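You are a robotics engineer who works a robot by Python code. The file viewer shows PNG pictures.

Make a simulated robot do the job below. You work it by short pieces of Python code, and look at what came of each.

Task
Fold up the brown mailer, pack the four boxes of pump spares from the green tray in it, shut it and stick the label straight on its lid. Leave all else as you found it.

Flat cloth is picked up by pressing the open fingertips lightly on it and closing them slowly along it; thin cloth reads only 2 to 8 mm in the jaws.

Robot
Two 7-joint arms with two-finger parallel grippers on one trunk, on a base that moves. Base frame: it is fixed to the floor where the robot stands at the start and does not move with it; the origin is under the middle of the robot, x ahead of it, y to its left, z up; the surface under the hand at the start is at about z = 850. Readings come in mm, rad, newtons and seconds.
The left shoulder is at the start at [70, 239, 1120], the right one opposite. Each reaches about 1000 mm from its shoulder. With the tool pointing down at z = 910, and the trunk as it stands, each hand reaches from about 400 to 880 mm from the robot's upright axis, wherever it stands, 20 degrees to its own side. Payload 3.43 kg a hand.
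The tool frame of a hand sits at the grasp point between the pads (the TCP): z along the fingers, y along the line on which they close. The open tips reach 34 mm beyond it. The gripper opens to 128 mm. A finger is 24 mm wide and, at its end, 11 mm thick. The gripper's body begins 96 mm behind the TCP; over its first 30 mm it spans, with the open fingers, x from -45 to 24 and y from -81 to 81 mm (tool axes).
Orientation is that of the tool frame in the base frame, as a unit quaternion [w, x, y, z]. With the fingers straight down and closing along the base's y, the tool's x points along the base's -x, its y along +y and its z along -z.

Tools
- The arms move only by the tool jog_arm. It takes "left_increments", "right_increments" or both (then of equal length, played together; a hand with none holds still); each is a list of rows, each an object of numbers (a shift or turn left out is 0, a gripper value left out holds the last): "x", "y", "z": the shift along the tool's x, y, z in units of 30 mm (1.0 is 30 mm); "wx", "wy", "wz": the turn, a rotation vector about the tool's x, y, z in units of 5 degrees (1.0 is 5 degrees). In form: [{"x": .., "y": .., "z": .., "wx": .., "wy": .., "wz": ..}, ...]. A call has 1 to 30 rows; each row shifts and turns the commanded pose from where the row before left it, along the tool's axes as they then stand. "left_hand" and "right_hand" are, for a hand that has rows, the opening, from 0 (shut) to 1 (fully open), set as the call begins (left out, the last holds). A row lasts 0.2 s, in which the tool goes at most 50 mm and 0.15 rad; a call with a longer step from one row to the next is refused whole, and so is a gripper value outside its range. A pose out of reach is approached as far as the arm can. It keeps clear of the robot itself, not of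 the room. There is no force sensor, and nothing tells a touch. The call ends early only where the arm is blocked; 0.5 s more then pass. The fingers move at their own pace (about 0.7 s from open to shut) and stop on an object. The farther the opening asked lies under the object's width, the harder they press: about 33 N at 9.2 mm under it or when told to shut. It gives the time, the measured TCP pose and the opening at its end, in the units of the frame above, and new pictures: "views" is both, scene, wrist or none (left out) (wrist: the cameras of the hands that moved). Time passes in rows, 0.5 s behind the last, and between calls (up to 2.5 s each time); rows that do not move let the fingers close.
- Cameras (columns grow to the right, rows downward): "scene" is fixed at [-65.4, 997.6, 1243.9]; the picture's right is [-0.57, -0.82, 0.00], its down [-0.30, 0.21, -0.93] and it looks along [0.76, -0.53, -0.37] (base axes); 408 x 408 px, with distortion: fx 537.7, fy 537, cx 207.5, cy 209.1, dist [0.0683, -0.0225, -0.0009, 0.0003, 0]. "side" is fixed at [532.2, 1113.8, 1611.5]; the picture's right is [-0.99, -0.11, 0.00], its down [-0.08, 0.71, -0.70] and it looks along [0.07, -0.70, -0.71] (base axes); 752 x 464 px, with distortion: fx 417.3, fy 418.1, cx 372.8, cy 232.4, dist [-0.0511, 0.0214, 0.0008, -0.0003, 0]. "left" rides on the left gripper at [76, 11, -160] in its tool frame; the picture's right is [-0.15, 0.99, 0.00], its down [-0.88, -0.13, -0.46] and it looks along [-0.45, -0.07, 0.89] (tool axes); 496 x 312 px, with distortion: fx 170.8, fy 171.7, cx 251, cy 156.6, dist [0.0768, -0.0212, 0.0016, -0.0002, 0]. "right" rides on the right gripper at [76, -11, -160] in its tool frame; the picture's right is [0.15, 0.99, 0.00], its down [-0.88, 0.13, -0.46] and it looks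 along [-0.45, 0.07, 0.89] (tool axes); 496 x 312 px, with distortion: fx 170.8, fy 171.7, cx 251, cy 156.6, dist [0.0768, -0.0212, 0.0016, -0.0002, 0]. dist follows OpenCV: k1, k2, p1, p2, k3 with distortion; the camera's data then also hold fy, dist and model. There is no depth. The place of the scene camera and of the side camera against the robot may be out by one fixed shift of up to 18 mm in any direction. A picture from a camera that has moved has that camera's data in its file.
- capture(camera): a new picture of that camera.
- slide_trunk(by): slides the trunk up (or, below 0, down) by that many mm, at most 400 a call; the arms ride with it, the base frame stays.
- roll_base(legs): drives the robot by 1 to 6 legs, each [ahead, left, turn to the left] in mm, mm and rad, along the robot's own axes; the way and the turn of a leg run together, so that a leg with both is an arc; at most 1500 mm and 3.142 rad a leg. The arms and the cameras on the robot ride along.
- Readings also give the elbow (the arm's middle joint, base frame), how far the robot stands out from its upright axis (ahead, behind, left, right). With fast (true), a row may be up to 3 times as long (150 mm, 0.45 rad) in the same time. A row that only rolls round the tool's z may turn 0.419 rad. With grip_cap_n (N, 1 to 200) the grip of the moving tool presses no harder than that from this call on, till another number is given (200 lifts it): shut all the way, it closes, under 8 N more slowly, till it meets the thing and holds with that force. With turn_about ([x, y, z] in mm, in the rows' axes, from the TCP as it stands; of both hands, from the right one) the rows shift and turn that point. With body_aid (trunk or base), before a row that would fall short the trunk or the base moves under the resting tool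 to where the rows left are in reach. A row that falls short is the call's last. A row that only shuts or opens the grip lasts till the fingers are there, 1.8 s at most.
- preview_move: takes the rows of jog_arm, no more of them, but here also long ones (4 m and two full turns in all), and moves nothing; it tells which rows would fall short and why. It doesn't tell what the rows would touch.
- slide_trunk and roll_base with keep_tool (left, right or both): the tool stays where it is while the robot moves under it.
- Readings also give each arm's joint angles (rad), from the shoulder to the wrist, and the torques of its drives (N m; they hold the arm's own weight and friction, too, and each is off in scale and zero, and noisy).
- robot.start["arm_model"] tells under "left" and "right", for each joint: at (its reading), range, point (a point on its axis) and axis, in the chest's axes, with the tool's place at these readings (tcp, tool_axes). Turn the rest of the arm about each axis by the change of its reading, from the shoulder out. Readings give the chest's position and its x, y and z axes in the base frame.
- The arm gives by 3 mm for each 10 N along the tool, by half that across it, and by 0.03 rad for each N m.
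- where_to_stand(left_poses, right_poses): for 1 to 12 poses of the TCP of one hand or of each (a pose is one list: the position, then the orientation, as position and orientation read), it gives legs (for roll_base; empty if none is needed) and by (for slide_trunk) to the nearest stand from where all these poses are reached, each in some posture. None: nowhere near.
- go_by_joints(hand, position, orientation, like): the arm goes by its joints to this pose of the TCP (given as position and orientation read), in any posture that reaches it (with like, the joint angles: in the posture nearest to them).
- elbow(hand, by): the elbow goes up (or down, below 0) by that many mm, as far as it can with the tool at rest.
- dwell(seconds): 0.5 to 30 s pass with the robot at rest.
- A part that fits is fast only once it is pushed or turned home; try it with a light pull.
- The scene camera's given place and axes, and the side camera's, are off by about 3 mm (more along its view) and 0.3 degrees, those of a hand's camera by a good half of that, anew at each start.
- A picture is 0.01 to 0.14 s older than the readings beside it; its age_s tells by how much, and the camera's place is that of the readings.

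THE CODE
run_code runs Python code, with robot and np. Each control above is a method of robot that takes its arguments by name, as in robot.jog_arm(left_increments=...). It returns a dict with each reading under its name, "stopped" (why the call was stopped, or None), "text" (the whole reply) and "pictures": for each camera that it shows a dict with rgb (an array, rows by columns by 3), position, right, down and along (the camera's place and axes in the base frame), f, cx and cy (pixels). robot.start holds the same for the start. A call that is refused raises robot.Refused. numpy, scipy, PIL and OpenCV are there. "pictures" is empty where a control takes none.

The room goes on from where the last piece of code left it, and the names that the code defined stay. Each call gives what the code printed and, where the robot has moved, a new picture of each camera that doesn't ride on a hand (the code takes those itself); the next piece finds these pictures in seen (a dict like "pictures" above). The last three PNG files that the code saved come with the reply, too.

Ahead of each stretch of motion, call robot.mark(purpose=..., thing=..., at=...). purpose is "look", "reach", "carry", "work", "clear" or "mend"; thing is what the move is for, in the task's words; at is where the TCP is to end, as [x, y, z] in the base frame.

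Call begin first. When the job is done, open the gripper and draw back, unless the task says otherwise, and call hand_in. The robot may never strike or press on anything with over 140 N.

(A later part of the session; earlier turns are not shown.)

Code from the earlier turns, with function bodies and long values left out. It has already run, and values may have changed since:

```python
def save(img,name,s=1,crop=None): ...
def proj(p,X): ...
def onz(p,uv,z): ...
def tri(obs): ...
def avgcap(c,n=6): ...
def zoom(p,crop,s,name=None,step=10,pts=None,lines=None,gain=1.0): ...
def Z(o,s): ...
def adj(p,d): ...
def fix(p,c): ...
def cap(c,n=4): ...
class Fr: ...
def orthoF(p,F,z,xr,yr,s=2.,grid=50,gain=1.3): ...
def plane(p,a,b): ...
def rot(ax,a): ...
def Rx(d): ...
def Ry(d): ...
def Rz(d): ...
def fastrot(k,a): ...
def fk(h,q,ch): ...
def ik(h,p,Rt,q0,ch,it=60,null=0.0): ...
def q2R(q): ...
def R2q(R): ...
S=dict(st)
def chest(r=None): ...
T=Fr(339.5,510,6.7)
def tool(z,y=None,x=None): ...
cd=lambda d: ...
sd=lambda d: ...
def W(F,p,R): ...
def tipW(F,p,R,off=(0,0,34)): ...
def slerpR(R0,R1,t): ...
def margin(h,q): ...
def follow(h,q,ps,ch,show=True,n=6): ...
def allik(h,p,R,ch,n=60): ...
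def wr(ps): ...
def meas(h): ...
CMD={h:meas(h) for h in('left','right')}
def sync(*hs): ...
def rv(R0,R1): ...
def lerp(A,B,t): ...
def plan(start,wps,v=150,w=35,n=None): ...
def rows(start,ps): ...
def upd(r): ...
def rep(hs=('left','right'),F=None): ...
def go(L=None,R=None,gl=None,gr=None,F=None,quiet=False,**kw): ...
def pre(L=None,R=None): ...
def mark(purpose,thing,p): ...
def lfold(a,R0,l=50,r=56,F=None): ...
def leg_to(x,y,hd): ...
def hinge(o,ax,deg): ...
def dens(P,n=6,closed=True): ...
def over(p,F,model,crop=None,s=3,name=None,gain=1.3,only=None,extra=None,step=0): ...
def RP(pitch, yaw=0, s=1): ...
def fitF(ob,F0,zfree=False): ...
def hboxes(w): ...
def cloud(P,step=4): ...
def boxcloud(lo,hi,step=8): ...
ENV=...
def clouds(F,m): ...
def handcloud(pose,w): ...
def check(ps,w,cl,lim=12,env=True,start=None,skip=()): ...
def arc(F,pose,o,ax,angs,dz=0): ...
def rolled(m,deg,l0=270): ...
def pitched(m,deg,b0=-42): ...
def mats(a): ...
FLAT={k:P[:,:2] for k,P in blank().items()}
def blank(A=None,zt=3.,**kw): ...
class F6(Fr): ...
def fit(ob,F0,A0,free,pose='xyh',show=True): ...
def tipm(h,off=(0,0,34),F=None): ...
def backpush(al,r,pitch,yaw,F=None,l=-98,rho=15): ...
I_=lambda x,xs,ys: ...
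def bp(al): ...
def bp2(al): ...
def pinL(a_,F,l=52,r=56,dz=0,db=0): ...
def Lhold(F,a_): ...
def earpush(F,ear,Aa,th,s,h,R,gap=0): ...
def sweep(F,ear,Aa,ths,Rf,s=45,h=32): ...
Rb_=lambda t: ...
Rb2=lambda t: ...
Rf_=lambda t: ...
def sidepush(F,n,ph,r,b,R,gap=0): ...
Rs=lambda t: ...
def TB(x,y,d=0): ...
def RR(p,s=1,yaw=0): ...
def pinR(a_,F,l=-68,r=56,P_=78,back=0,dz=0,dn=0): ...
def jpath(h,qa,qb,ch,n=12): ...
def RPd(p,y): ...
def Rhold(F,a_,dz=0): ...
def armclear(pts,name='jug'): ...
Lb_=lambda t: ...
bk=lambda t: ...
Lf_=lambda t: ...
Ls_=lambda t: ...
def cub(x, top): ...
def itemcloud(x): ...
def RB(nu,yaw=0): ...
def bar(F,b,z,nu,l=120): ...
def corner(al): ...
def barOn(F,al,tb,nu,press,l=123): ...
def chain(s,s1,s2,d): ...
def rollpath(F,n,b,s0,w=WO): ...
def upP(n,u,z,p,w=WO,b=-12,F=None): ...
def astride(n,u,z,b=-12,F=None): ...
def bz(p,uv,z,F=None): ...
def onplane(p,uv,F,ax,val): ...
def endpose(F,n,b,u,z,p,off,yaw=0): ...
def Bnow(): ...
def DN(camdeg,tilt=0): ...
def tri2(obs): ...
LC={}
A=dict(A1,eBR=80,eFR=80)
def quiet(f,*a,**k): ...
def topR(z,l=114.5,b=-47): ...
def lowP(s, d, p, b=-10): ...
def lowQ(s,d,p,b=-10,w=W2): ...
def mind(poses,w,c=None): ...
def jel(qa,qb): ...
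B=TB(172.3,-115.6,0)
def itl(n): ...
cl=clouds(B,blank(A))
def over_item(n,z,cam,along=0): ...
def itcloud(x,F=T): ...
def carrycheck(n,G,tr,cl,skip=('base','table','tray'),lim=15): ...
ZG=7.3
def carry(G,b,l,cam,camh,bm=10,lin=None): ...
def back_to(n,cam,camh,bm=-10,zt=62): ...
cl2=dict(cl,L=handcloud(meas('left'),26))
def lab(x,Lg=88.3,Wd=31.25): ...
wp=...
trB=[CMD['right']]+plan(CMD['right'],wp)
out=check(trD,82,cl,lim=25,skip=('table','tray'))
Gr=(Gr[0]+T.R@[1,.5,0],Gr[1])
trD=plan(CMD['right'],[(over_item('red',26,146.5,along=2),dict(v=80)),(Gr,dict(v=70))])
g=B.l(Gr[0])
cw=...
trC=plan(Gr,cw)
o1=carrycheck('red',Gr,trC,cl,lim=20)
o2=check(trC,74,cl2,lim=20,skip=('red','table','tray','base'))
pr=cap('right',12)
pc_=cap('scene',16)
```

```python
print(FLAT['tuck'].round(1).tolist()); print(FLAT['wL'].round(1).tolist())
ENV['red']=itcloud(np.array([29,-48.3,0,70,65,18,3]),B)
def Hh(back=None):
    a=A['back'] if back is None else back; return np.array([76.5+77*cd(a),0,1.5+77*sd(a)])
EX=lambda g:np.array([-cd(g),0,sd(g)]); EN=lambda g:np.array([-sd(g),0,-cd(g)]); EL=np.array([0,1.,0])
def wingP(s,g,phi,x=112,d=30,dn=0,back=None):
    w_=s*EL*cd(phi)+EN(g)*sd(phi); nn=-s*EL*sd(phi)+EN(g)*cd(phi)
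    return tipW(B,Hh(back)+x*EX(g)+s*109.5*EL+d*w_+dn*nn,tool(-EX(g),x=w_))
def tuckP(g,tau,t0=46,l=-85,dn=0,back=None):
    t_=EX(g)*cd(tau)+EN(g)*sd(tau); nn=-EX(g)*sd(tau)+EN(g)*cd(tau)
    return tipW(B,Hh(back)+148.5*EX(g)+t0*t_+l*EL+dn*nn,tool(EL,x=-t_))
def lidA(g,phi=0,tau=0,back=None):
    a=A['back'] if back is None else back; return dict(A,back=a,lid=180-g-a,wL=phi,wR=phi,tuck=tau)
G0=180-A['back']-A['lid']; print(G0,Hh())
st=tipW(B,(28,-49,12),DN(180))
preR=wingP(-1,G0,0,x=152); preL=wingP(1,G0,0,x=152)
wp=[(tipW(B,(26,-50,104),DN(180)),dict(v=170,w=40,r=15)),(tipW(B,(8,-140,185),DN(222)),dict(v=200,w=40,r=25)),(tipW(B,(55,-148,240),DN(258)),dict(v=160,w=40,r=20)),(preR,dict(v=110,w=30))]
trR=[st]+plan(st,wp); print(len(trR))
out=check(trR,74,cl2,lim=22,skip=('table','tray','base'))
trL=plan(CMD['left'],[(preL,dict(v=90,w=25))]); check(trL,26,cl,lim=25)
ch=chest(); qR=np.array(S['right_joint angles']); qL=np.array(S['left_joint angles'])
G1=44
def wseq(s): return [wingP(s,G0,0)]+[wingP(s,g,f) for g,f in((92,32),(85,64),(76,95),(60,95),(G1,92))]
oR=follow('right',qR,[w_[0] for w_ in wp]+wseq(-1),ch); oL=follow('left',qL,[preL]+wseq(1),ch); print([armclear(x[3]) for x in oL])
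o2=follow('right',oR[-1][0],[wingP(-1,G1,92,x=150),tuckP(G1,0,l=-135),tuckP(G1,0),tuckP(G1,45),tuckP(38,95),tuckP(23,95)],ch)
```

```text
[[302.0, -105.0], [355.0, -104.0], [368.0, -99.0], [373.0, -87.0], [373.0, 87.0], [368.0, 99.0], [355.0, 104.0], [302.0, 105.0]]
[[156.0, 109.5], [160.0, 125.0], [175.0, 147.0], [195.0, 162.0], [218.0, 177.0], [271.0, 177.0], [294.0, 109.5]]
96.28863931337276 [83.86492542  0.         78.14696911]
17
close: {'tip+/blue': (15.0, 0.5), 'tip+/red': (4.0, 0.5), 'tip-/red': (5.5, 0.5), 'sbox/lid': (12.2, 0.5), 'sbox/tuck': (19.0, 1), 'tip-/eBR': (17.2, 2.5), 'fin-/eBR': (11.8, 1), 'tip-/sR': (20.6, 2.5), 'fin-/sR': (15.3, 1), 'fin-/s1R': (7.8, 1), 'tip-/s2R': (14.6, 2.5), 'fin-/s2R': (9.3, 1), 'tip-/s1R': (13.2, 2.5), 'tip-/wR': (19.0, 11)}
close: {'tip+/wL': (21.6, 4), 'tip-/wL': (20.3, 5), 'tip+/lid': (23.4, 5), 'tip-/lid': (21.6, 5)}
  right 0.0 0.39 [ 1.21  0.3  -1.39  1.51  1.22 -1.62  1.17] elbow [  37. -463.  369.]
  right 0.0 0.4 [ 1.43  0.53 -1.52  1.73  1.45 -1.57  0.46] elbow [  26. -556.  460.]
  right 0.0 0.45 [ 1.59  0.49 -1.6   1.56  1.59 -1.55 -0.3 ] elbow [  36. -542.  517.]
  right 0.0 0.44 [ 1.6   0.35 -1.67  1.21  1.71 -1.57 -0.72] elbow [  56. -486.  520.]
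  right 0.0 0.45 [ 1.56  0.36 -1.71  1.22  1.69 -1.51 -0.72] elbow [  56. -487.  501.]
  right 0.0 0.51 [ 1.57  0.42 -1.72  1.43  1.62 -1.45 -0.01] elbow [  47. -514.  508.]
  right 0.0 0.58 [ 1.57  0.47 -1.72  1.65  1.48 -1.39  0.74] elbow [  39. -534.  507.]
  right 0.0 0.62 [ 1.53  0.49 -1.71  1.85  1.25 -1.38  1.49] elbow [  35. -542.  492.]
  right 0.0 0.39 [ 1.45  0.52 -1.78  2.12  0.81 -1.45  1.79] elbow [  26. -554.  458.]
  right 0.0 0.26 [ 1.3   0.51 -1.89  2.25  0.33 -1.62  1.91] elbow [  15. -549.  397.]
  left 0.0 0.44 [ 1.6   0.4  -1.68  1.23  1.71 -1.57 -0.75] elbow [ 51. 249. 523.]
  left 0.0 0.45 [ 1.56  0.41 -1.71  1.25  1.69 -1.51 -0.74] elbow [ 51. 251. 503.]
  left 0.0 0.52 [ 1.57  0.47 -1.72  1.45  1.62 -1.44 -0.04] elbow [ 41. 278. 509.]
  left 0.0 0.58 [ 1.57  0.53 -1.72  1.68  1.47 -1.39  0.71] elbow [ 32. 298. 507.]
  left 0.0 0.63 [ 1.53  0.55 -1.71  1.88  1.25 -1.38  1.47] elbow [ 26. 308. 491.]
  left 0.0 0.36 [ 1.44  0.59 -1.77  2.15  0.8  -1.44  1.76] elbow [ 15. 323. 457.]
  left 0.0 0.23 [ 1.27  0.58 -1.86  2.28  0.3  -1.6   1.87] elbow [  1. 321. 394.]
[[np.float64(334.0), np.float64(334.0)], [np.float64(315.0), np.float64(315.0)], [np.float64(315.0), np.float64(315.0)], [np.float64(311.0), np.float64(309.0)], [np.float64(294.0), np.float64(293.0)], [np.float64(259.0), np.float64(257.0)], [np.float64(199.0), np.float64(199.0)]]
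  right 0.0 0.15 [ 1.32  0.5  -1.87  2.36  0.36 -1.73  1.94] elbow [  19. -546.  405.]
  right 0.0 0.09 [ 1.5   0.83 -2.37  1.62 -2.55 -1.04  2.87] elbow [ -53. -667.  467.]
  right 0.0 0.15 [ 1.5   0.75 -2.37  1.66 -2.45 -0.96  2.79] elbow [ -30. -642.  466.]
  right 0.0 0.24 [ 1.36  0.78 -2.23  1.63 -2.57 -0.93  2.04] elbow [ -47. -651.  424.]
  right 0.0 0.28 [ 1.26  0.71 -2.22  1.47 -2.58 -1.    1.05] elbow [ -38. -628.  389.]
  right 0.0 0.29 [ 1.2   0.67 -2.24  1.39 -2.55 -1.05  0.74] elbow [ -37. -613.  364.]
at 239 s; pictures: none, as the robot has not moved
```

```python
for nm,P in (('start',tuckP(G1,0)),('end',tuckP(23,95))):
    print(nm)
    sol=allik('right',*P,ch,n=100); sol=[x for x in sol if x[1][1]>0]; sol.sort(key=lambda t:(np.sign(t[1][5]),T.l(t[2][3])[2]))
    for m_,q,pts in sol[::3]: print(round(m_,2),q.round(2),T.l(pts[3]).round(0))
```

```text
start
0.23 [ 0.3   0.06  0.21  1.66  1.65 -1.78 -1.97] [-199. -399.  113.]
0.28 [ 0.29  0.1   0.16  1.66  1.69 -1.72 -1.97] [-202. -416.  113.]
0.49 [ 0.28  0.27 -0.04  1.66  1.84 -1.51 -2.01] [-210. -481.  124.]
0.75 [ 0.32  0.49 -0.31  1.66  2.05 -1.26 -2.11] [-206. -559.  158.]
0.08 [ 0.74  0.86 -1.16  1.66  2.78 -0.84 -2.64] [-143. -671.  296.]
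0.11 [ 1.42  0.8  -2.21  1.66 -2.59 -0.9   2.9 ] [ -47. -657.  443.]
0.76 [ 0.33  0.5  -0.33  1.66 -1.07  1.24  1.02] [-205. -564.  161.]
0.85 [ 0.46  0.7  -0.67  1.66 -0.78  1.01  0.83] [-183. -629.  218.]
0.85 [ 0.71  0.85 -1.11  1.66 -0.4   0.86  0.54] [-147. -669.  289.]
0.85 [ 1.03  0.89 -1.6   1.66  0.02  0.81  0.19] [-106. -680.  357.]
0.43 [ 1.37  0.82 -2.13  1.66  0.49  0.88 -0.19] [ -56. -663.  432.]
end
0.27 [ 0.23  0.1   0.15  1.39  1.64 -1.73  1.95] [-228. -413.  104.]
0.51 [ 0.23  0.29 -0.14  1.39  1.89 -1.49  1.9 ] [-232. -487.  118.]
0.63 [ 0.32  0.53 -0.55  1.39  2.24 -1.21  1.75] [-211. -569.  161.]
0.02 [ 0.65  0.74 -1.24  1.39  2.84 -0.97  1.36] [-146. -634.  249.]
0.02 [ 1.03  0.74 -1.91  1.39 -2.84 -0.97  0.94] [ -75. -634.  327.]
0.02 [ 1.03  0.74 -1.91  1.39 -2.84 -0.97  0.94] [ -75. -634.  327.]
0.02 [ 1.03  0.74 -1.91  1.39 -2.84 -0.97  0.93] [ -75. -634.  328.]
0.15 [ 1.28  0.61 -2.41  1.39 -2.4  -1.12  0.64] [ -16. -595.  382.]
0.41 [ 0.22  0.21 -0.01  1.39 -1.37  1.6  -1.21] [-232. -454.  109.]
0.61 [ 0.25  0.38 -0.27  1.39 -1.15  1.39 -1.28] [-228. -516.  129.]
0.82 [ 0.34  0.56 -0.6   1.39 -0.86  1.18 -1.42] [-206. -578.  168.]
1.04 [ 0.66  0.75 -1.26  1.39 -0.28  0.97 -1.79] [-144. -635.  251.]
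1.05 [ 0.75  0.76 -1.42  1.39 -0.14  0.95 -1.9 ] [-127. -639.  271.]
1.04 [ 0.81  0.77 -1.53  1.39 -0.04  0.95 -1.96] [-116. -640.  283.]
0.53 [ 1.09  0.72 -2.03  1.39  0.41  1.   -2.28] [ -61. -628.  341.]
0.17 [ 1.27  0.62 -2.39  1.39  0.72  1.11 -2.49] [ -19. -598.  380.]
at 239 s; pictures: none, as the robot has not moved
```

```python
print(np.round(LC,1))
def labP(F,p,head,pitch,cs):  # jaws upright; cs=+1 camera on the left
    z=Rz(head)@[cd(pitch),0,-sd(pitch)]; return tipW(F,p,tool(z,x=Rz(head)@[0,cs,0]))
for cs in(1,-1):
  for nm,P in (('pick',labP(T,(188,-619,75.5),-19.7,14,cs)),('place',labP(B,(-35,0,95),0,14,cs))):
    print(nm,cs)
    sol=allik('right',*P,ch,n=70); sol=[x for x in sol if x[1][1]>-.1 and x[0]>.15]; sol.sort(key=lambda t:(np.sign(t[1][5]),T.l(t[2][3])[2]))
    for m_,q,pts in sol[::4]: print(round(m_,2),q.round(2),T.l(pts[3]).round(0))
```

```text
Traceback (most recent call last):
  File "code172", line 1, in <module>
    print(np.round(LC,1))
          ~~~~~~~~^^^^^^
TypeError: unsupported operand type(s) for *: 'dict' and 'float'
at 239 s; pictures: none, as the robot has not moved
```

```python
print({k:np.round(v_,1).tolist() for k,v_ in LC.items()})
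def labP(F,p,head,pitch,cs):  # jaws upright; cs=+1 camera on the left
    z=Rz(head)@[cd(pitch),0,-sd(pitch)]; return tipW(F,p,tool(z,x=Rz(head)@[0,cs,0]))
for cs in(1,-1):
  for nm,P in (('pick',labP(T,(188,-619,75.5),-19.7,14,cs)),('place',labP(B,(-35,0,95),0,14,cs))):
    print(nm,cs)
    sol=allik('right',*P,ch,n=70); sol=[x for x in sol if x[1][1]>-.1 and x[0]>.15]; sol.sort(key=lambda t:(np.sign(t[1][5]),T.l(t[2][3])[2]))
    for m_,q,pts in sol[::4]: print(round(m_,2),q.round(2),T.l(pts[3]).round(0))
```

```text
{'fr': [157.7, -647.7, 75.6], 'fl': [183.0, -577.5, 74.9], 'bl': [289.8, -615.5, 75.3], 'br': [264.5, -686.3, 77.6], 'disp fl top': [220.9, -569.1, 74.6], 'disp fr top': [182.3, -680.0, 72.7], 'disp bl top': [321.3, -606.2, 72.4], 'lip l': [209.3, -572.1, 78.4], 'lip r': [176.7, -667.2, 74.4], 'disp fl bottom': [221.0, -569.6, 3.0]}
pick 1
0.41 [-0.07  0.    0.47  1.9   0.25 -0.53  1.35] [-357. -382.   82.]
0.52 [-0.12  0.12  0.35  1.9   0.06 -0.5   1.67] [-376. -428.   86.]
0.6 [-0.14  0.2   0.27  1.9  -0.07 -0.5   1.88] [-386. -459.   92.]
0.59 [-0.18  0.42  0.06  1.9  -0.39 -0.57  2.41] [-396. -543.  121.]
0.16 [-0.19  0.46  0.03  1.9   2.7   0.59 -0.65] [-396. -557.  128.]
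0.4 [-0.04  0.91 -0.53  1.9   2.46  0.91  0.08] [-340. -694.  234.]
place 1
0.38 [ 0.04  0.1  -0.93  1.95 -0.99 -1.1   2.62] [-318. -383.   84.]
0.44 [-0.03  0.04 -0.83  1.95  2.13  1.   -0.59] [-347. -358.   82.]
pick -1
0.37 [-0.05 -0.03  0.51  1.9   0.31 -0.54 -1.89] [-349. -367.   82.]
0.61 [-0.16  0.24  0.23  1.9  -0.15 -0.51 -1.15] [-390. -476.   97.]
0.61 [-0.18  0.58 -0.09  1.9  -0.54 -0.66 -0.43] [-390. -597.  150.]
0.61 [ 0.09  1.01 -0.75  1.9  -0.68 -1.01  0.22] [-312. -717.  266.]
0.58 [ 0.99  1.11 -1.98  1.9  -0.59 -1.34  0.69] [-182. -737.  379.]
0.26 [ 1.21  1.04 -2.31  1.9  -0.53 -1.43  0.83] [-141. -723.  406.]
0.29 [ 0.42  1.12 -1.23  1.9   2.48  1.16 -2.71] [-259. -738.  318.]
0.32 [ 0.94  1.11 -1.92  1.9   2.55  1.33 -2.47] [-189. -738.  374.]
place -1
0.4 [-0.07  0.   -0.78  1.95 -1.02 -0.94 -0.63] [-362. -343.   82.]
0.57 [ 0.19  0.19 -1.11  1.95 -0.94 -1.27 -0.39] [-261. -418.   95.]
0.32 [ 0.64  0.28 -1.64  1.95 -0.71 -1.68 -0.02] [-108. -453.  172.]
0.21 [ 0.8   0.25 -1.83  1.95 -0.59 -1.8   0.14] [ -60. -444.  210.]
0.35 [ 0.08  0.13 -0.97  1.95  2.16  1.15  2.66] [-303. -393.   86.]
at 239 s; pictures: none, as the robot has not moved
```

```python
wp=[(tipW(B,(26,-47,104),DN(180)),dict(v=170,w=40,r=15)),(tipW(B,(8,-140,185),DN(222)),dict(v=200,w=40,r=25)),(tipW(B,(55,-148,242),DN(258)),dict(v=160,w=40,r=20)),(preR,dict(v=110,w=30))]
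st=tipW(B,(28,-48.5,12),DN(180))
trR=[st,st]+plan(st,wp)
out=check(trR,74,cl2,lim=14,skip=('table','tray','base'))
trL=plan(CMD['left'],[(preL,dict(v=90,w=25))]); trL=[CMD['left']]*(len(trR)-len(trL))+trL
mark('reach','wings of the lid of the brown mailer',wingP(-1,G0,0))
go(L=trL,R=trR,gr=74/128,F=B)
pc_=cap('scene',12); pl=cap('left',8); pr=cap('right',8); ps_=cap('side',8)
over(pc_,B,blank(A),crop=(150,30,408,300),s=4,name='a.png',only=('s1L','s1R','front','lid','tuck','wL','wR'))
a=over(pl,B,blank(A),crop=(60,40,400,240),s=3,only=('s1L','front','lid','tuck','wL')); b=over(pr,B,blank(A),crop=(100,40,440,240),s=3,only=('s1R','front','lid','tuck','wR'))
save(np.vstack([a,b]),'b.png')
zoom(ps_,(330,150,470,290),6,'c.png',step=0,gain=1.3)
```

```text
close: {'tip+/red': (4.3, 1), 'tip-/red': (4.7, 1), 'sbox/lid': (11.1, 0.5), 'fin-/eBR': (12.5, 1), 'fin-/s1R': (8.5, 1), 'fin-/s2R': (10.0, 1)}
t 243.4 rows 18
left tcp [106.1 140.3 262.9] dev [ 1.8  0.8 -0.1] [-0.   0.3  0.2] grip 25.7 q [ 1.58  0.41 -1.6   1.26  1.67 -1.62 -0.72] elbow [ 50. 250. 510.]
right tcp [ 104.6 -138.9  262.5] dev [ 0.4  0.6 -0.5] [ 0.  -0.1  0.1] grip 74.0 q [ 1.44  0.36 -1.34  1.25  1.47 -1.77 -0.7 ] elbow [  55. -489.  465.]
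at 243 s; pictures: scene, side, a.png, b.png, c.png
```

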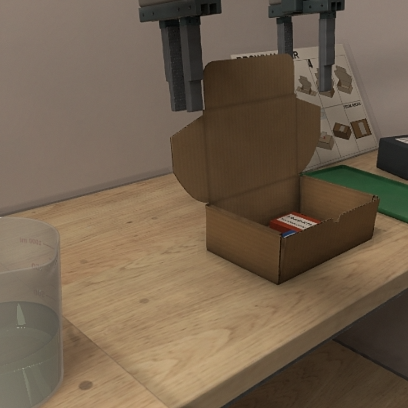

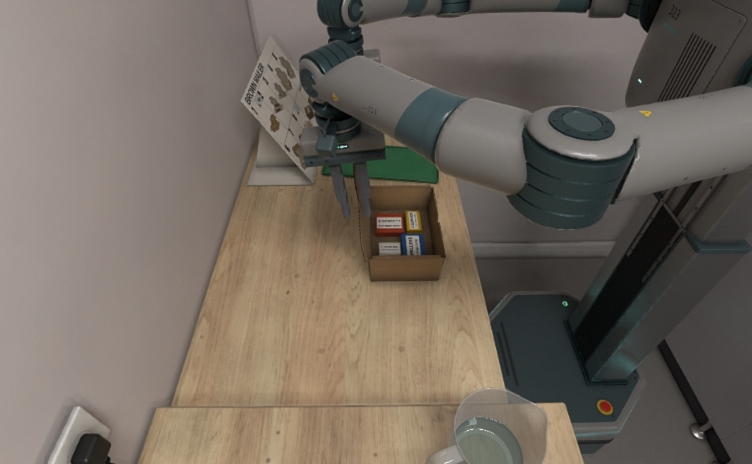

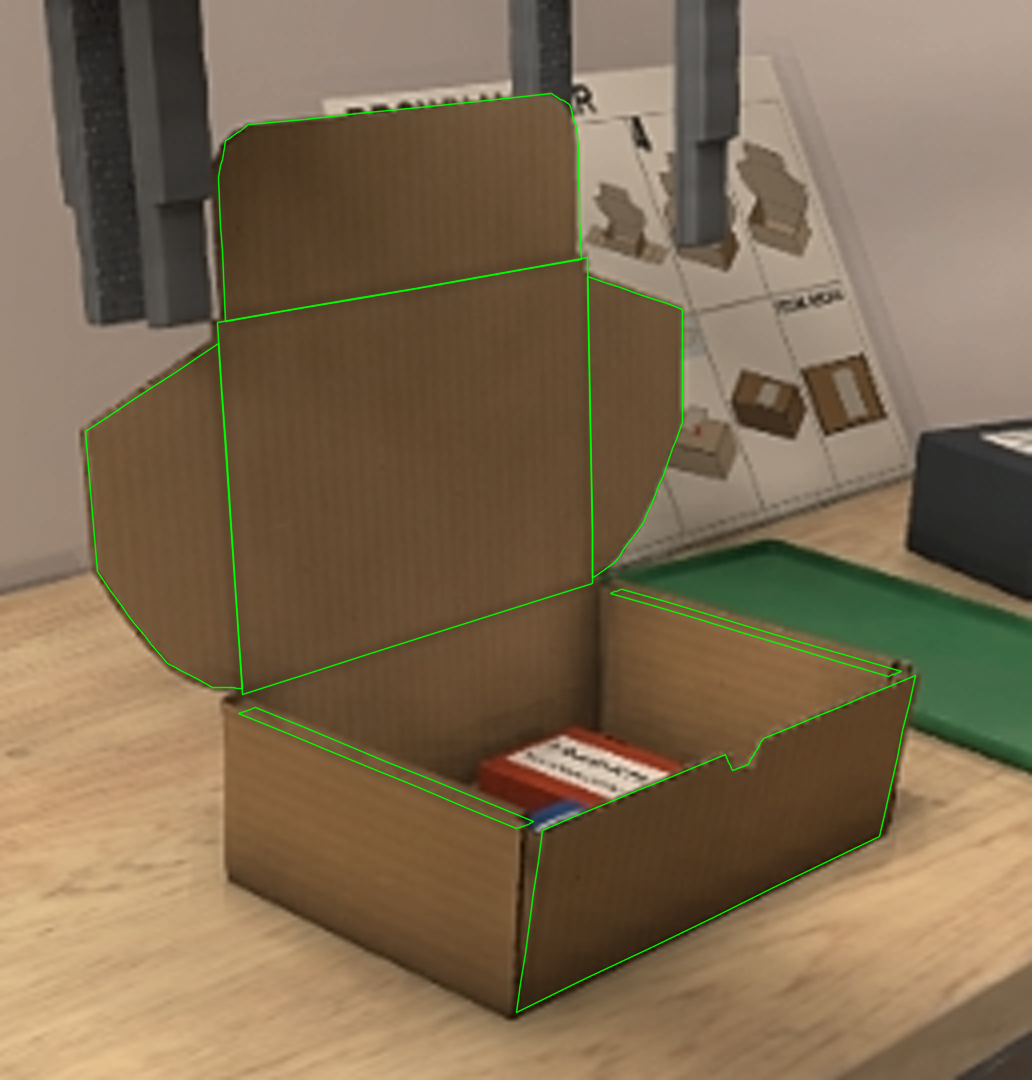

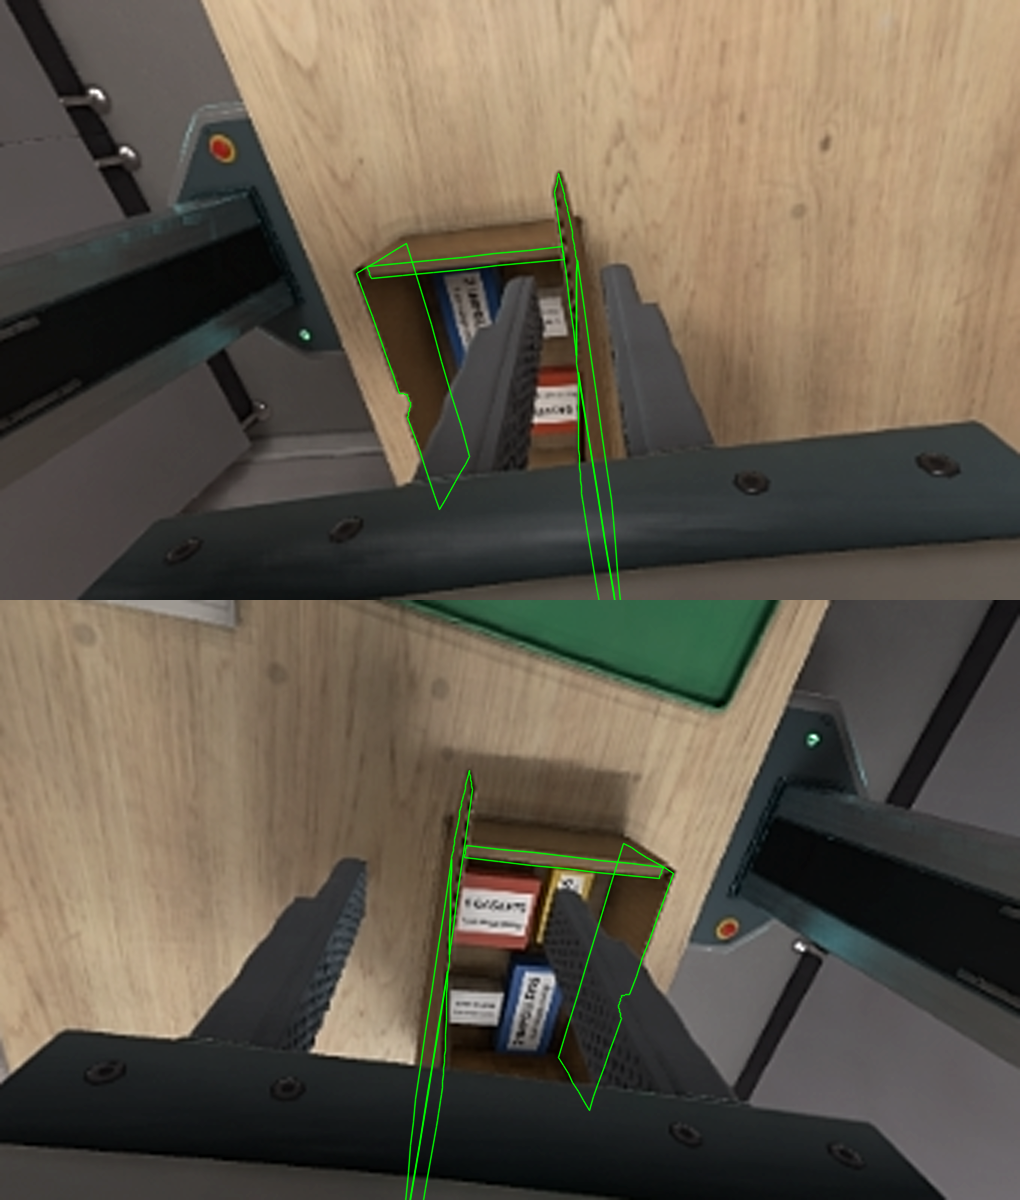

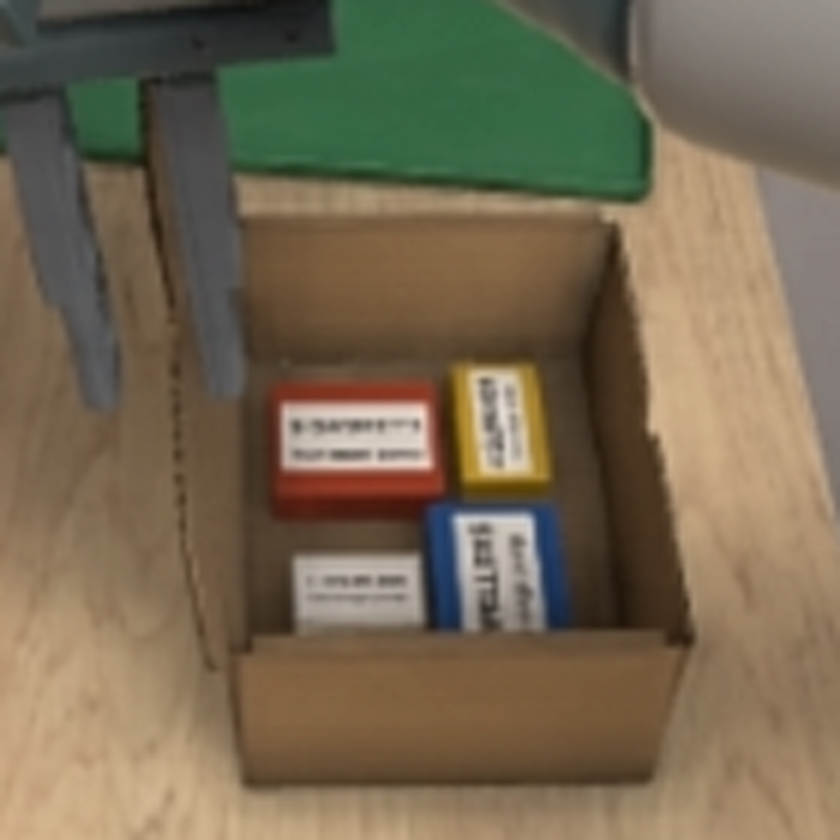

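```python
pL=wingP(1,G0,0,dn=1.2); pR=wingP(-1,G0,0)
go(L=plan(CMD['left'],[pL],n=4),R=plan(CMD['right'],[pR],n=4),gr=26/128,F=B)
pl=cap('left',4); pr=cap('right',4)
a=zoom(pl,(190,60,310,200),5,None,step=0,gain=1.4); b=zoom(pr,(190,60,310,200),5,None,step=0,gain=1.4); save(np.hstack([a,b]),'a.png')
go(L=[CMD['left']],R=[CMD['right']],gl=0,gr=0,F=B)
pl=cap('left',4); pr=cap('right',4)
a=zoom(pl,(190,60,310,200),5,None,step=0,gain=1.4); b=zoom(pr,(190,60,310,200),5,None,step=0,gain=1.4); save(np.hstack([a,b]),'b.png')
```

```text
t 244.6 rows 4
left tcp [100.5 138.6 224.2] dev [ 1.9 -0.9  0.8] [-0.   0.3  0.2] grip 25.7 q [ 1.52  0.42 -1.61  1.28  1.63 -1.57 -0.71] elbow [ 48. 258. 485.]
right tcp [  98.7 -139.3  223.2] dev [-1.1  0.2 -0.1] [ 0.1 -0.   0. ] grip 26.3 q [ 1.38  0.36 -1.35  1.26  1.43 -1.73 -0.7 ] elbow [  47. -490.  436.]
t 245.2 rows 1
left tcp [100.8 138.5 224.1] dev [ 2.2 -1.   0.7] [-0.   0.3  0.2] grip 2.1 q [ 1.52  0.42 -1.61  1.28  1.62 -1.57 -0.71] elbow [ 48. 258. 485.]
right tcp [ 100.5 -138.1  222.6] dev [ 0.6  1.4 -0.7] [ 0.1  0.2 -0. ] grip 1.8 q [ 1.38  0.36 -1.35  1.26  1.43 -1.73 -0.7 ] elbow [  47. -490.  436.]
at 245 s; pictures: scene, side, a.png, b.png
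```

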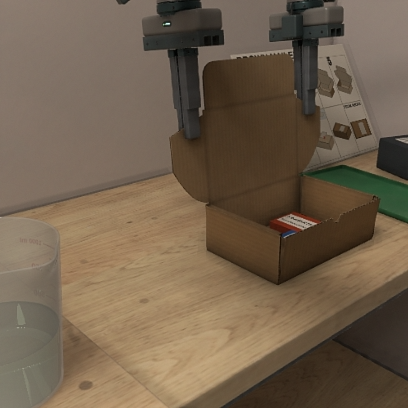

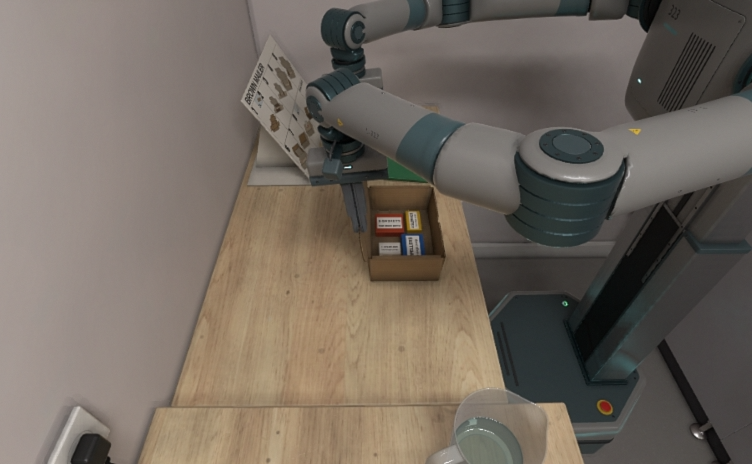

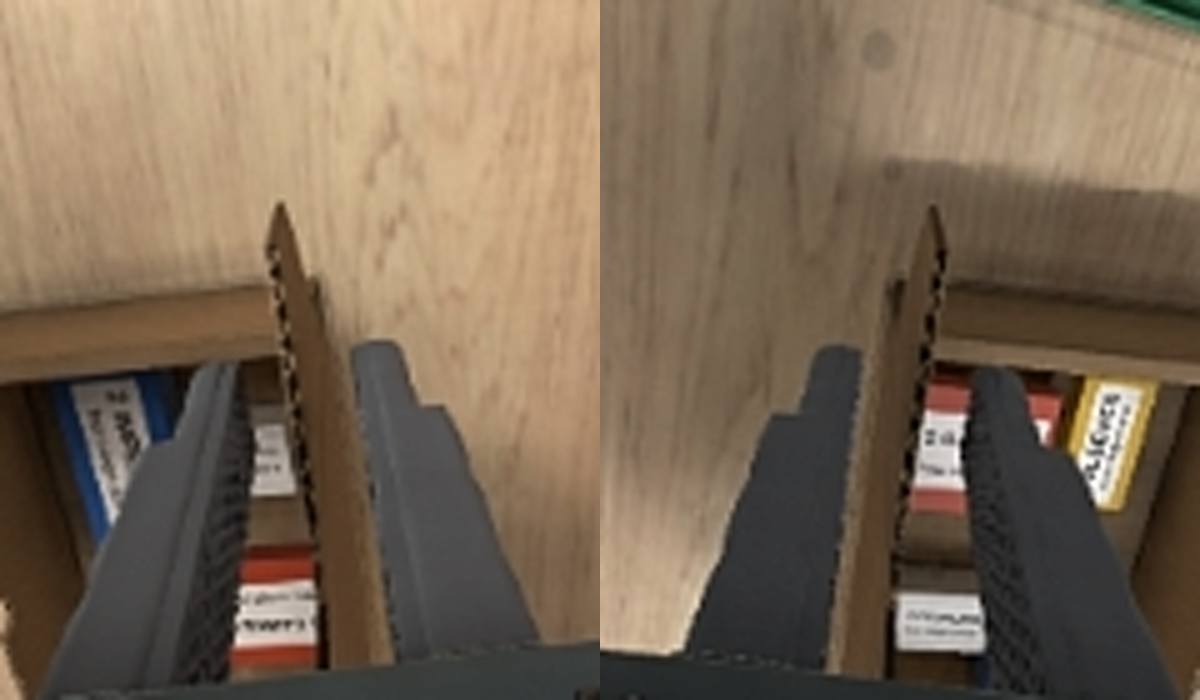

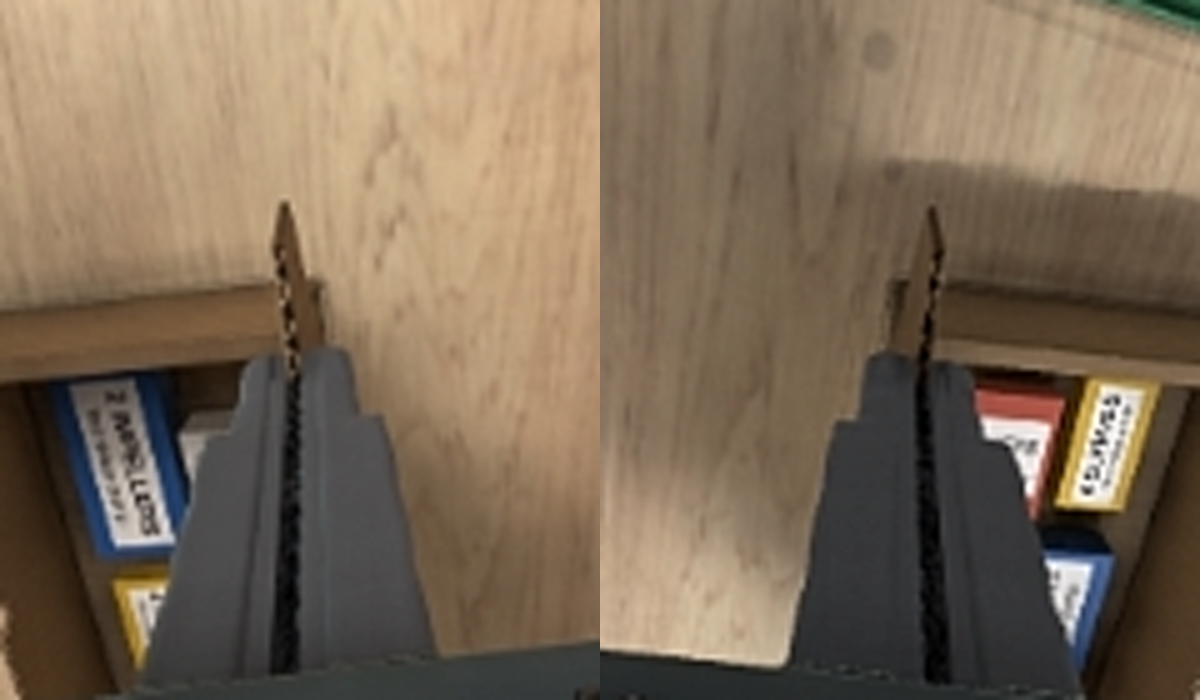

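```python
def ease(N):
    wt=np.ones(N); wt[0]=wt[-1]=.45; return np.cumsum(wt)/wt.sum()
tt=ease(15); gs=[G0+(74-G0)*t**1.5 for t in tt]; fs=[95*t for t in tt]
trL=[wingP(1,g,f,x=112.5,d=29) for g,f in zip(gs,fs)]; trR=[wingP(-1,g,f,x=111.5,d=29) for g,f in zip(gs,fs)]
print(max(np.linalg.norm(rv(a_[1],b_[1])) for a_,b_ in zip(trL[:-1],trL[1:])))
ch=chest()
for h,tr in(('left',trL),('right',trR)):
    o_=follow(h,np.array(S[h+'_joint angles']),tr+[wingP(1 if h=='left' else -1,g,93) for g in(60,44)],ch,show=False,n=2); print(h,max(x[1] for x in o_),min(x[2] for x in o_)); assert max(x[1] for x in o_)<2
assert pre(L=trL,R=trR)
mark('work','wings of the lid of the brown mailer',trR[-1])
go(L=trL,R=trR,F=B)
A1=lidA(74,95)
pc_=cap('scene',12); pl=cap('left',8); pr=cap('right',8); ps_=cap('side',8)
over(pc_,B,blank(A1),crop=(170,40,408,300),s=4,name='a.png',only=('s1L','s1R','front','lid','tuck','wL','wR'))
a=zoom(pl,(150,40,350,200),4,None,step=0,gain=1.5); b=zoom(pr,(150,40,350,200),4,None,step=0,gain=1.5); save(np.hstack([a,b]),'b.png')
```

```text
0.12597070341404765
left 3.02798847456966e-06 0.21724487191077824
right 6.644120037192941e-06 0.24638332614214953
preview: every row is in reach
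t 248.7 rows 15
left tcp [ 17.5 107.4 210.9] dev [ 1.8  0.4 -0.1] [-0.2  0.2 -0. ] grip 2.1 q [ 1.48  0.56 -1.65  1.93  1.18 -1.43  1.5 ] elbow [ 24. 318. 474.]
right tcp [  15.  -106.6  211.8] dev [-1.   0.4  1.8] [-0.2  0.3  0.5] grip 1.8 q [ 1.21  0.48 -1.28  1.91  1.03 -1.71  1.38] elbow [  16. -537.  380.]
at 249 s; pictures: scene, side, a.png, b.png
```

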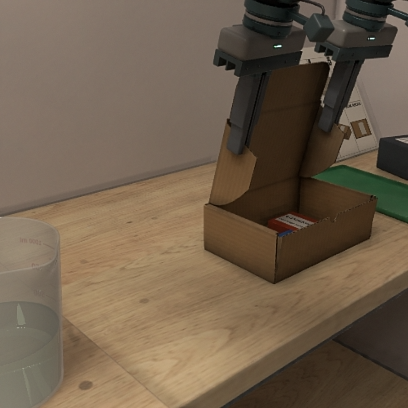

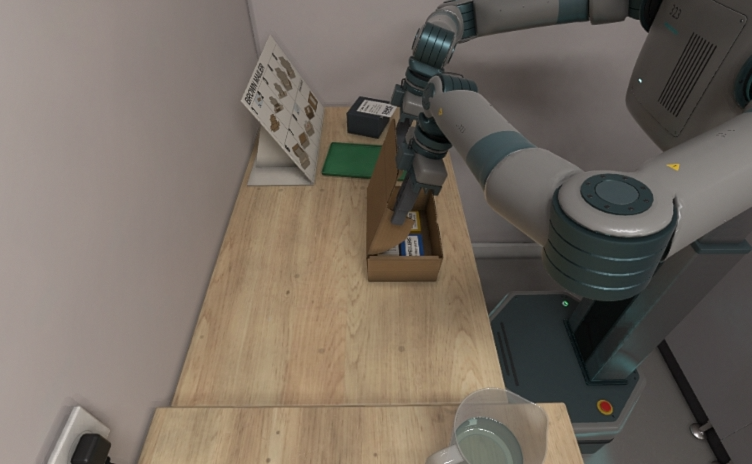

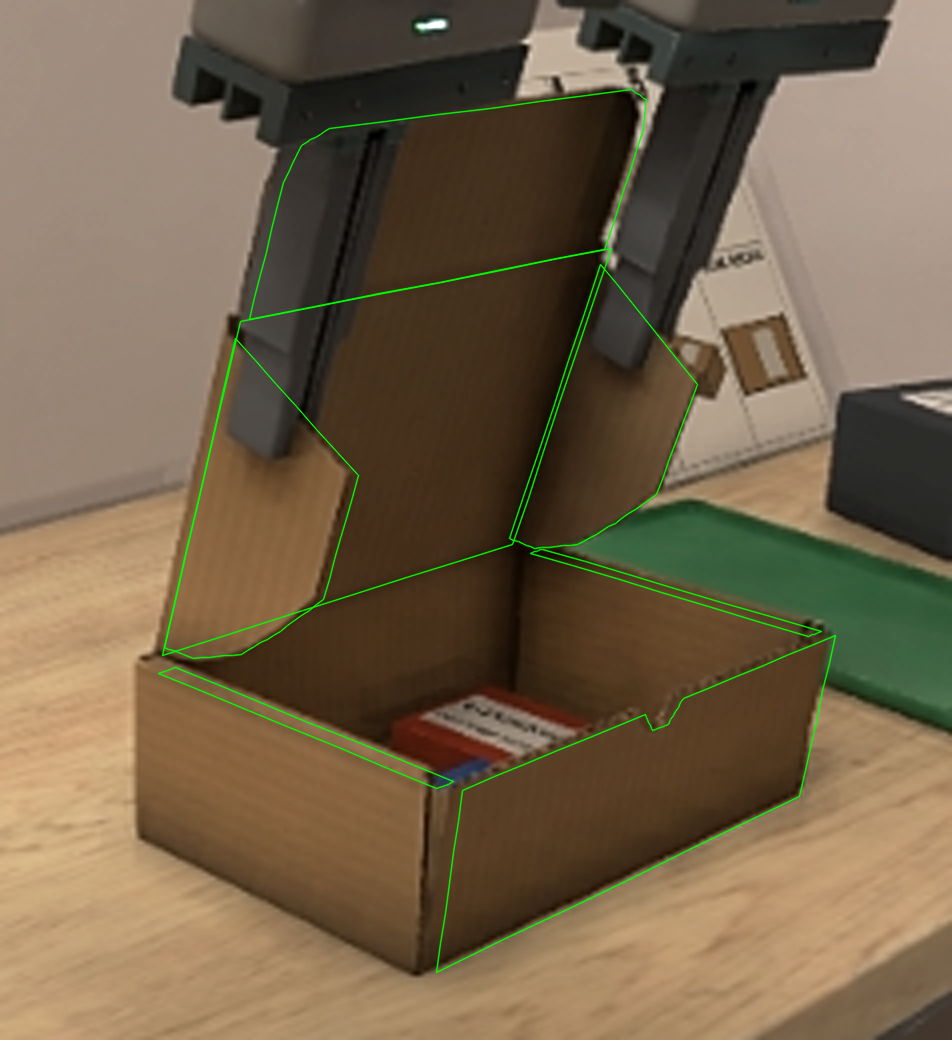

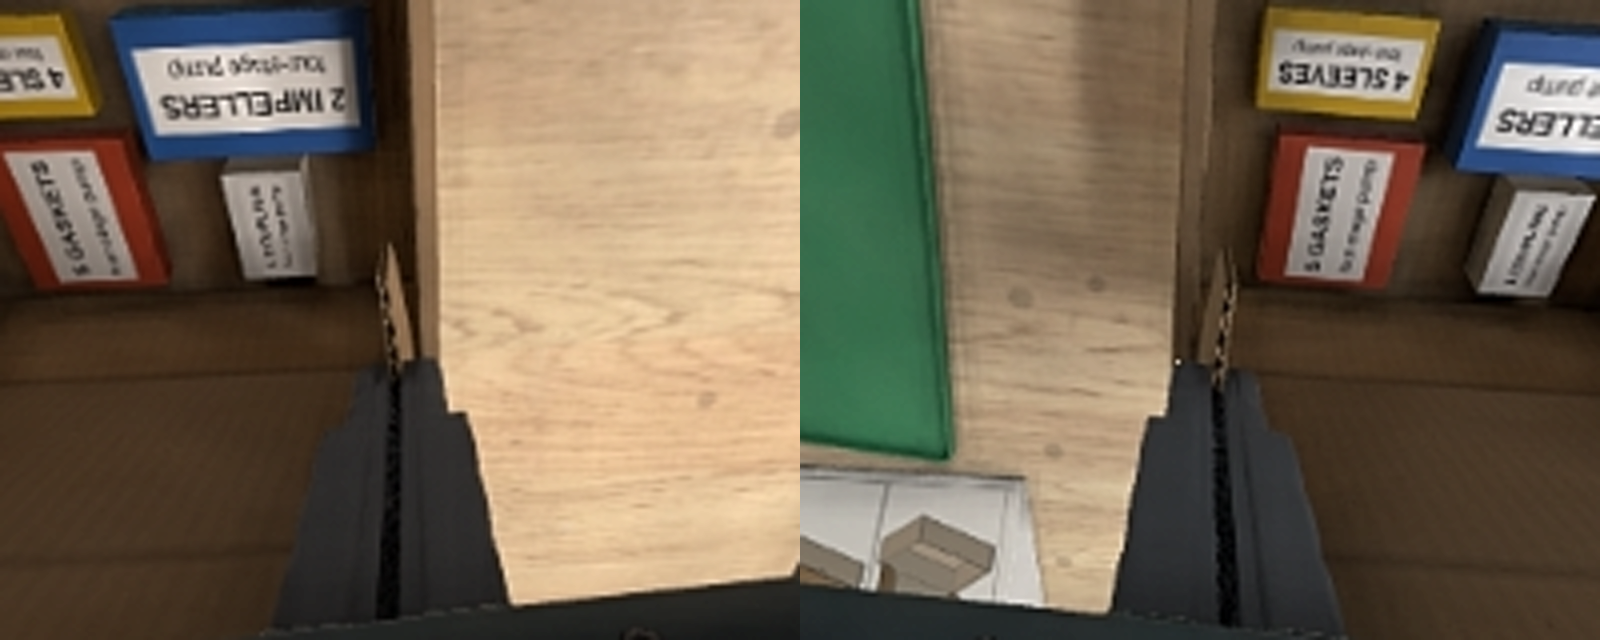

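```python
zoom(pc_,(195,170,385,292),6,'a.png',step=10,gain=1.6)
zoom(ps_,(355,175,455,290),8,'b.png',step=10,gain=1.4)
a=over(pl,B,blank(A1),crop=(0,0,330,200),s=3,only=('s1L','s1R','front','back','lid','base'),gain=1.6); b=over(pr,B,blank(A1),crop=(166,0,496,200),s=3,only=('s1L','s1R','front','back','lid','base'),gain=1.6); save(np.vstack([a,b]),'c.png')
```

```text
at 249 s; pictures: a.png, b.png, c.png
```

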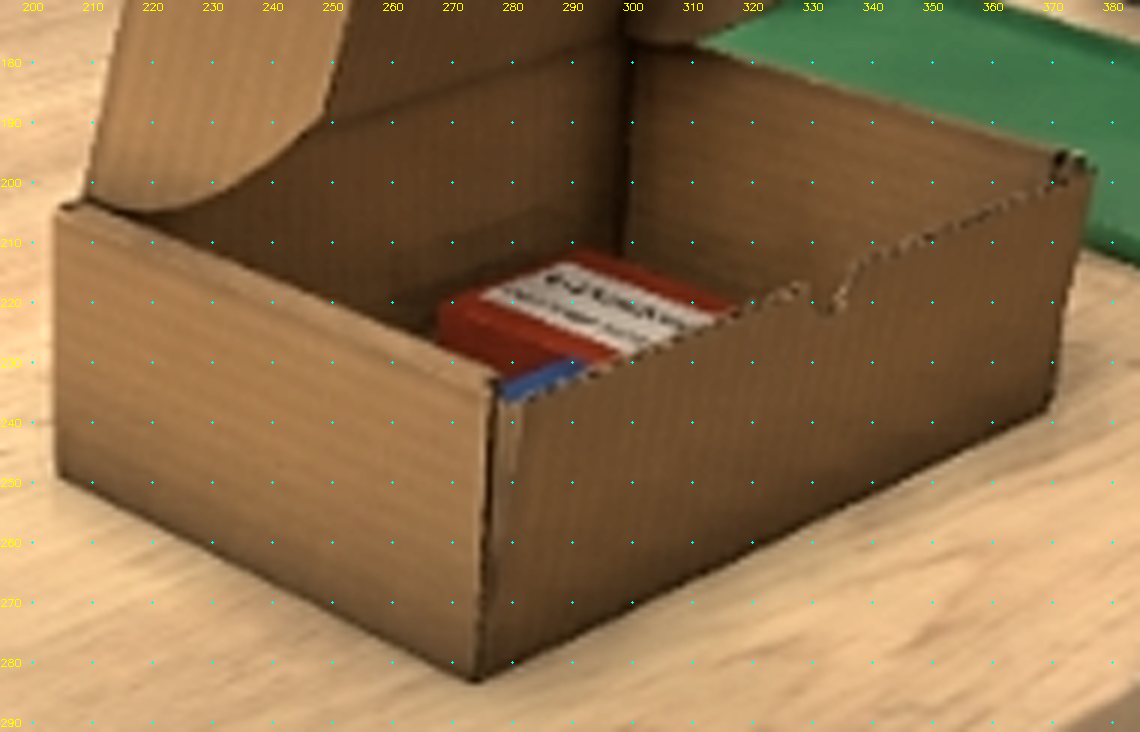

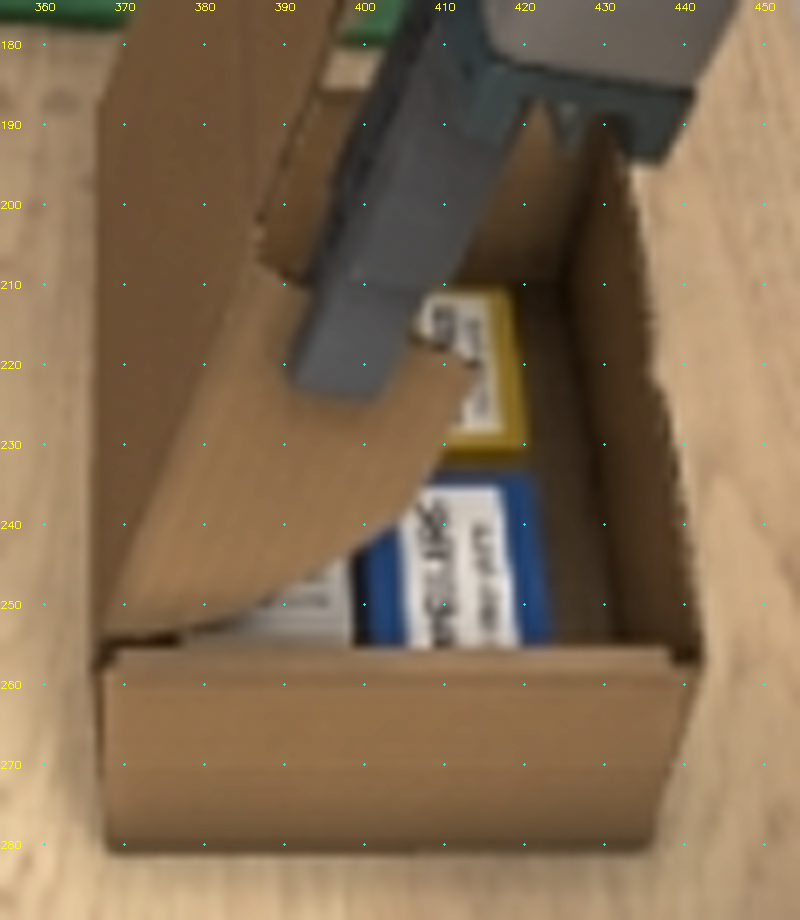

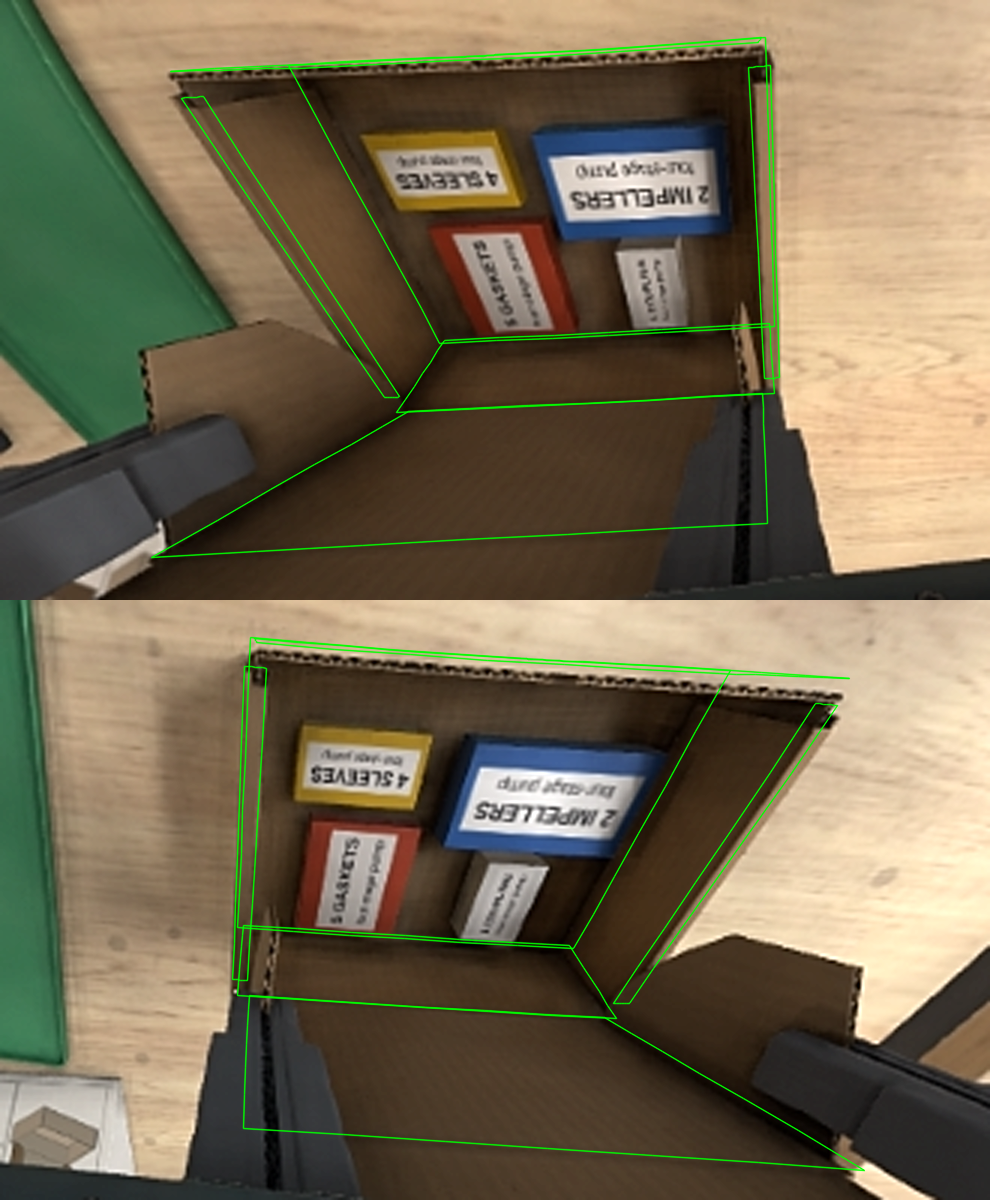

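```python
print(FLAT['front'].round(1).tolist())
xf=FLAT['front'][:,0].min(); yf=FLAT['front'][:,1].max()
ar=lambda *a:np.array(a,float)
ob=[(pc_,ar(204,248.5),'sL',(76.5,120,0)),(pc_,ar(203.7,204.3),'sL',(76.5,195.5,0)),(pc_,ar(273.3,283),'sL',(-76.5,120,0)),(pc_,ar(275.7,233.5),'sL',(-76.5,195.5,0)),
(pc_,ar(377,198.3),'front',(xf,-yf,0)),(pc_,ar(369.5,238),'front',(-76.5,-yf,0)),
(ps_,ar(367.8,281),'sL',(76.5,120,0)),(ps_,ar(435.8,280.7),'sL',(-76.5,120,0)),(ps_,ar(442.3,257),'front',(xf,yf,0)),
(pl,ar(57.3,24.3),'front',(xf,-yf,1.5)),(pl,ar(254.7,16.5),'front',(xf,yf,1.5)),(pr,ar(251.4,17.2),'front',(xf,-yf,1.5)),(pr,ar(445.7,31.8),'front',(xf,yf,1.5)),
(pl,ar(46.3,116.7),'wR',(271,-177,2)),(pl,ar(88.7,106.3),'wR',(218,-177,2)),(pr,ar(453,122.3),'wL',(271,177,2)),(pr,ar(411,111.7),'wL',(218,177,2)),
(pc_,ar(209,203),'lid',(153.5,109.5,0)),(ps_,ar(367.3,254),'lid',(153.5,109.5,0))]
F_,A2=fit(ob,B,A1,['front','back','lid','wL','wR'],pose='xyh')
F_,A2=fit(ob,B,A1,['front','back','lid','wL','wR'],pose='xyhzp')
print('hinge in old B',B.l(F_.w(Hh(A2['back']))).round(1),'gamma',180-A2['back']-A2['lid'])
```

```text
[[-76.5, -116.5], [-76.5, 116.5], [-152.0, 116.5], [-152.0, 12.0], [-143.0, 5.0], [-143.0, -5.0], [-152.0, -12.0], [-152.0, -116.5]]
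F6(T [ 177.7 -115.3    0. ], yaw -0.64, pitch 0.00, roll 0.00) {'front': 84.9, 'back': 89.5, 'lid': 15.3, 'wL': 96.6, 'wR': 93.1} res [0.9 1.3 0.3 2.  0.5 1.2 0.3 0.3 0.7 2.4 1.3 2.1 0.8 0.3 0.2 0.2 1.2 1.
 0.8]
F6(T [ 177.4 -115.4    0.2], yaw -0.70, pitch -0.71, roll 0.00) {'front': 84.4, 'back': 89.8, 'lid': 15.6, 'wL': 95.8, 'wR': 92.6} res [0.7 1.4 0.9 1.1 0.5 0.7 0.1 0.3 0.7 1.9 1.6 2.1 1.  0.2 0.3 0.3 1.2 0.6
 0.9]
hinge in old B [82.8 -0.8 77.7] gamma 74.59877789357238
at 249 s; pictures: none, as the robot has not moved
```

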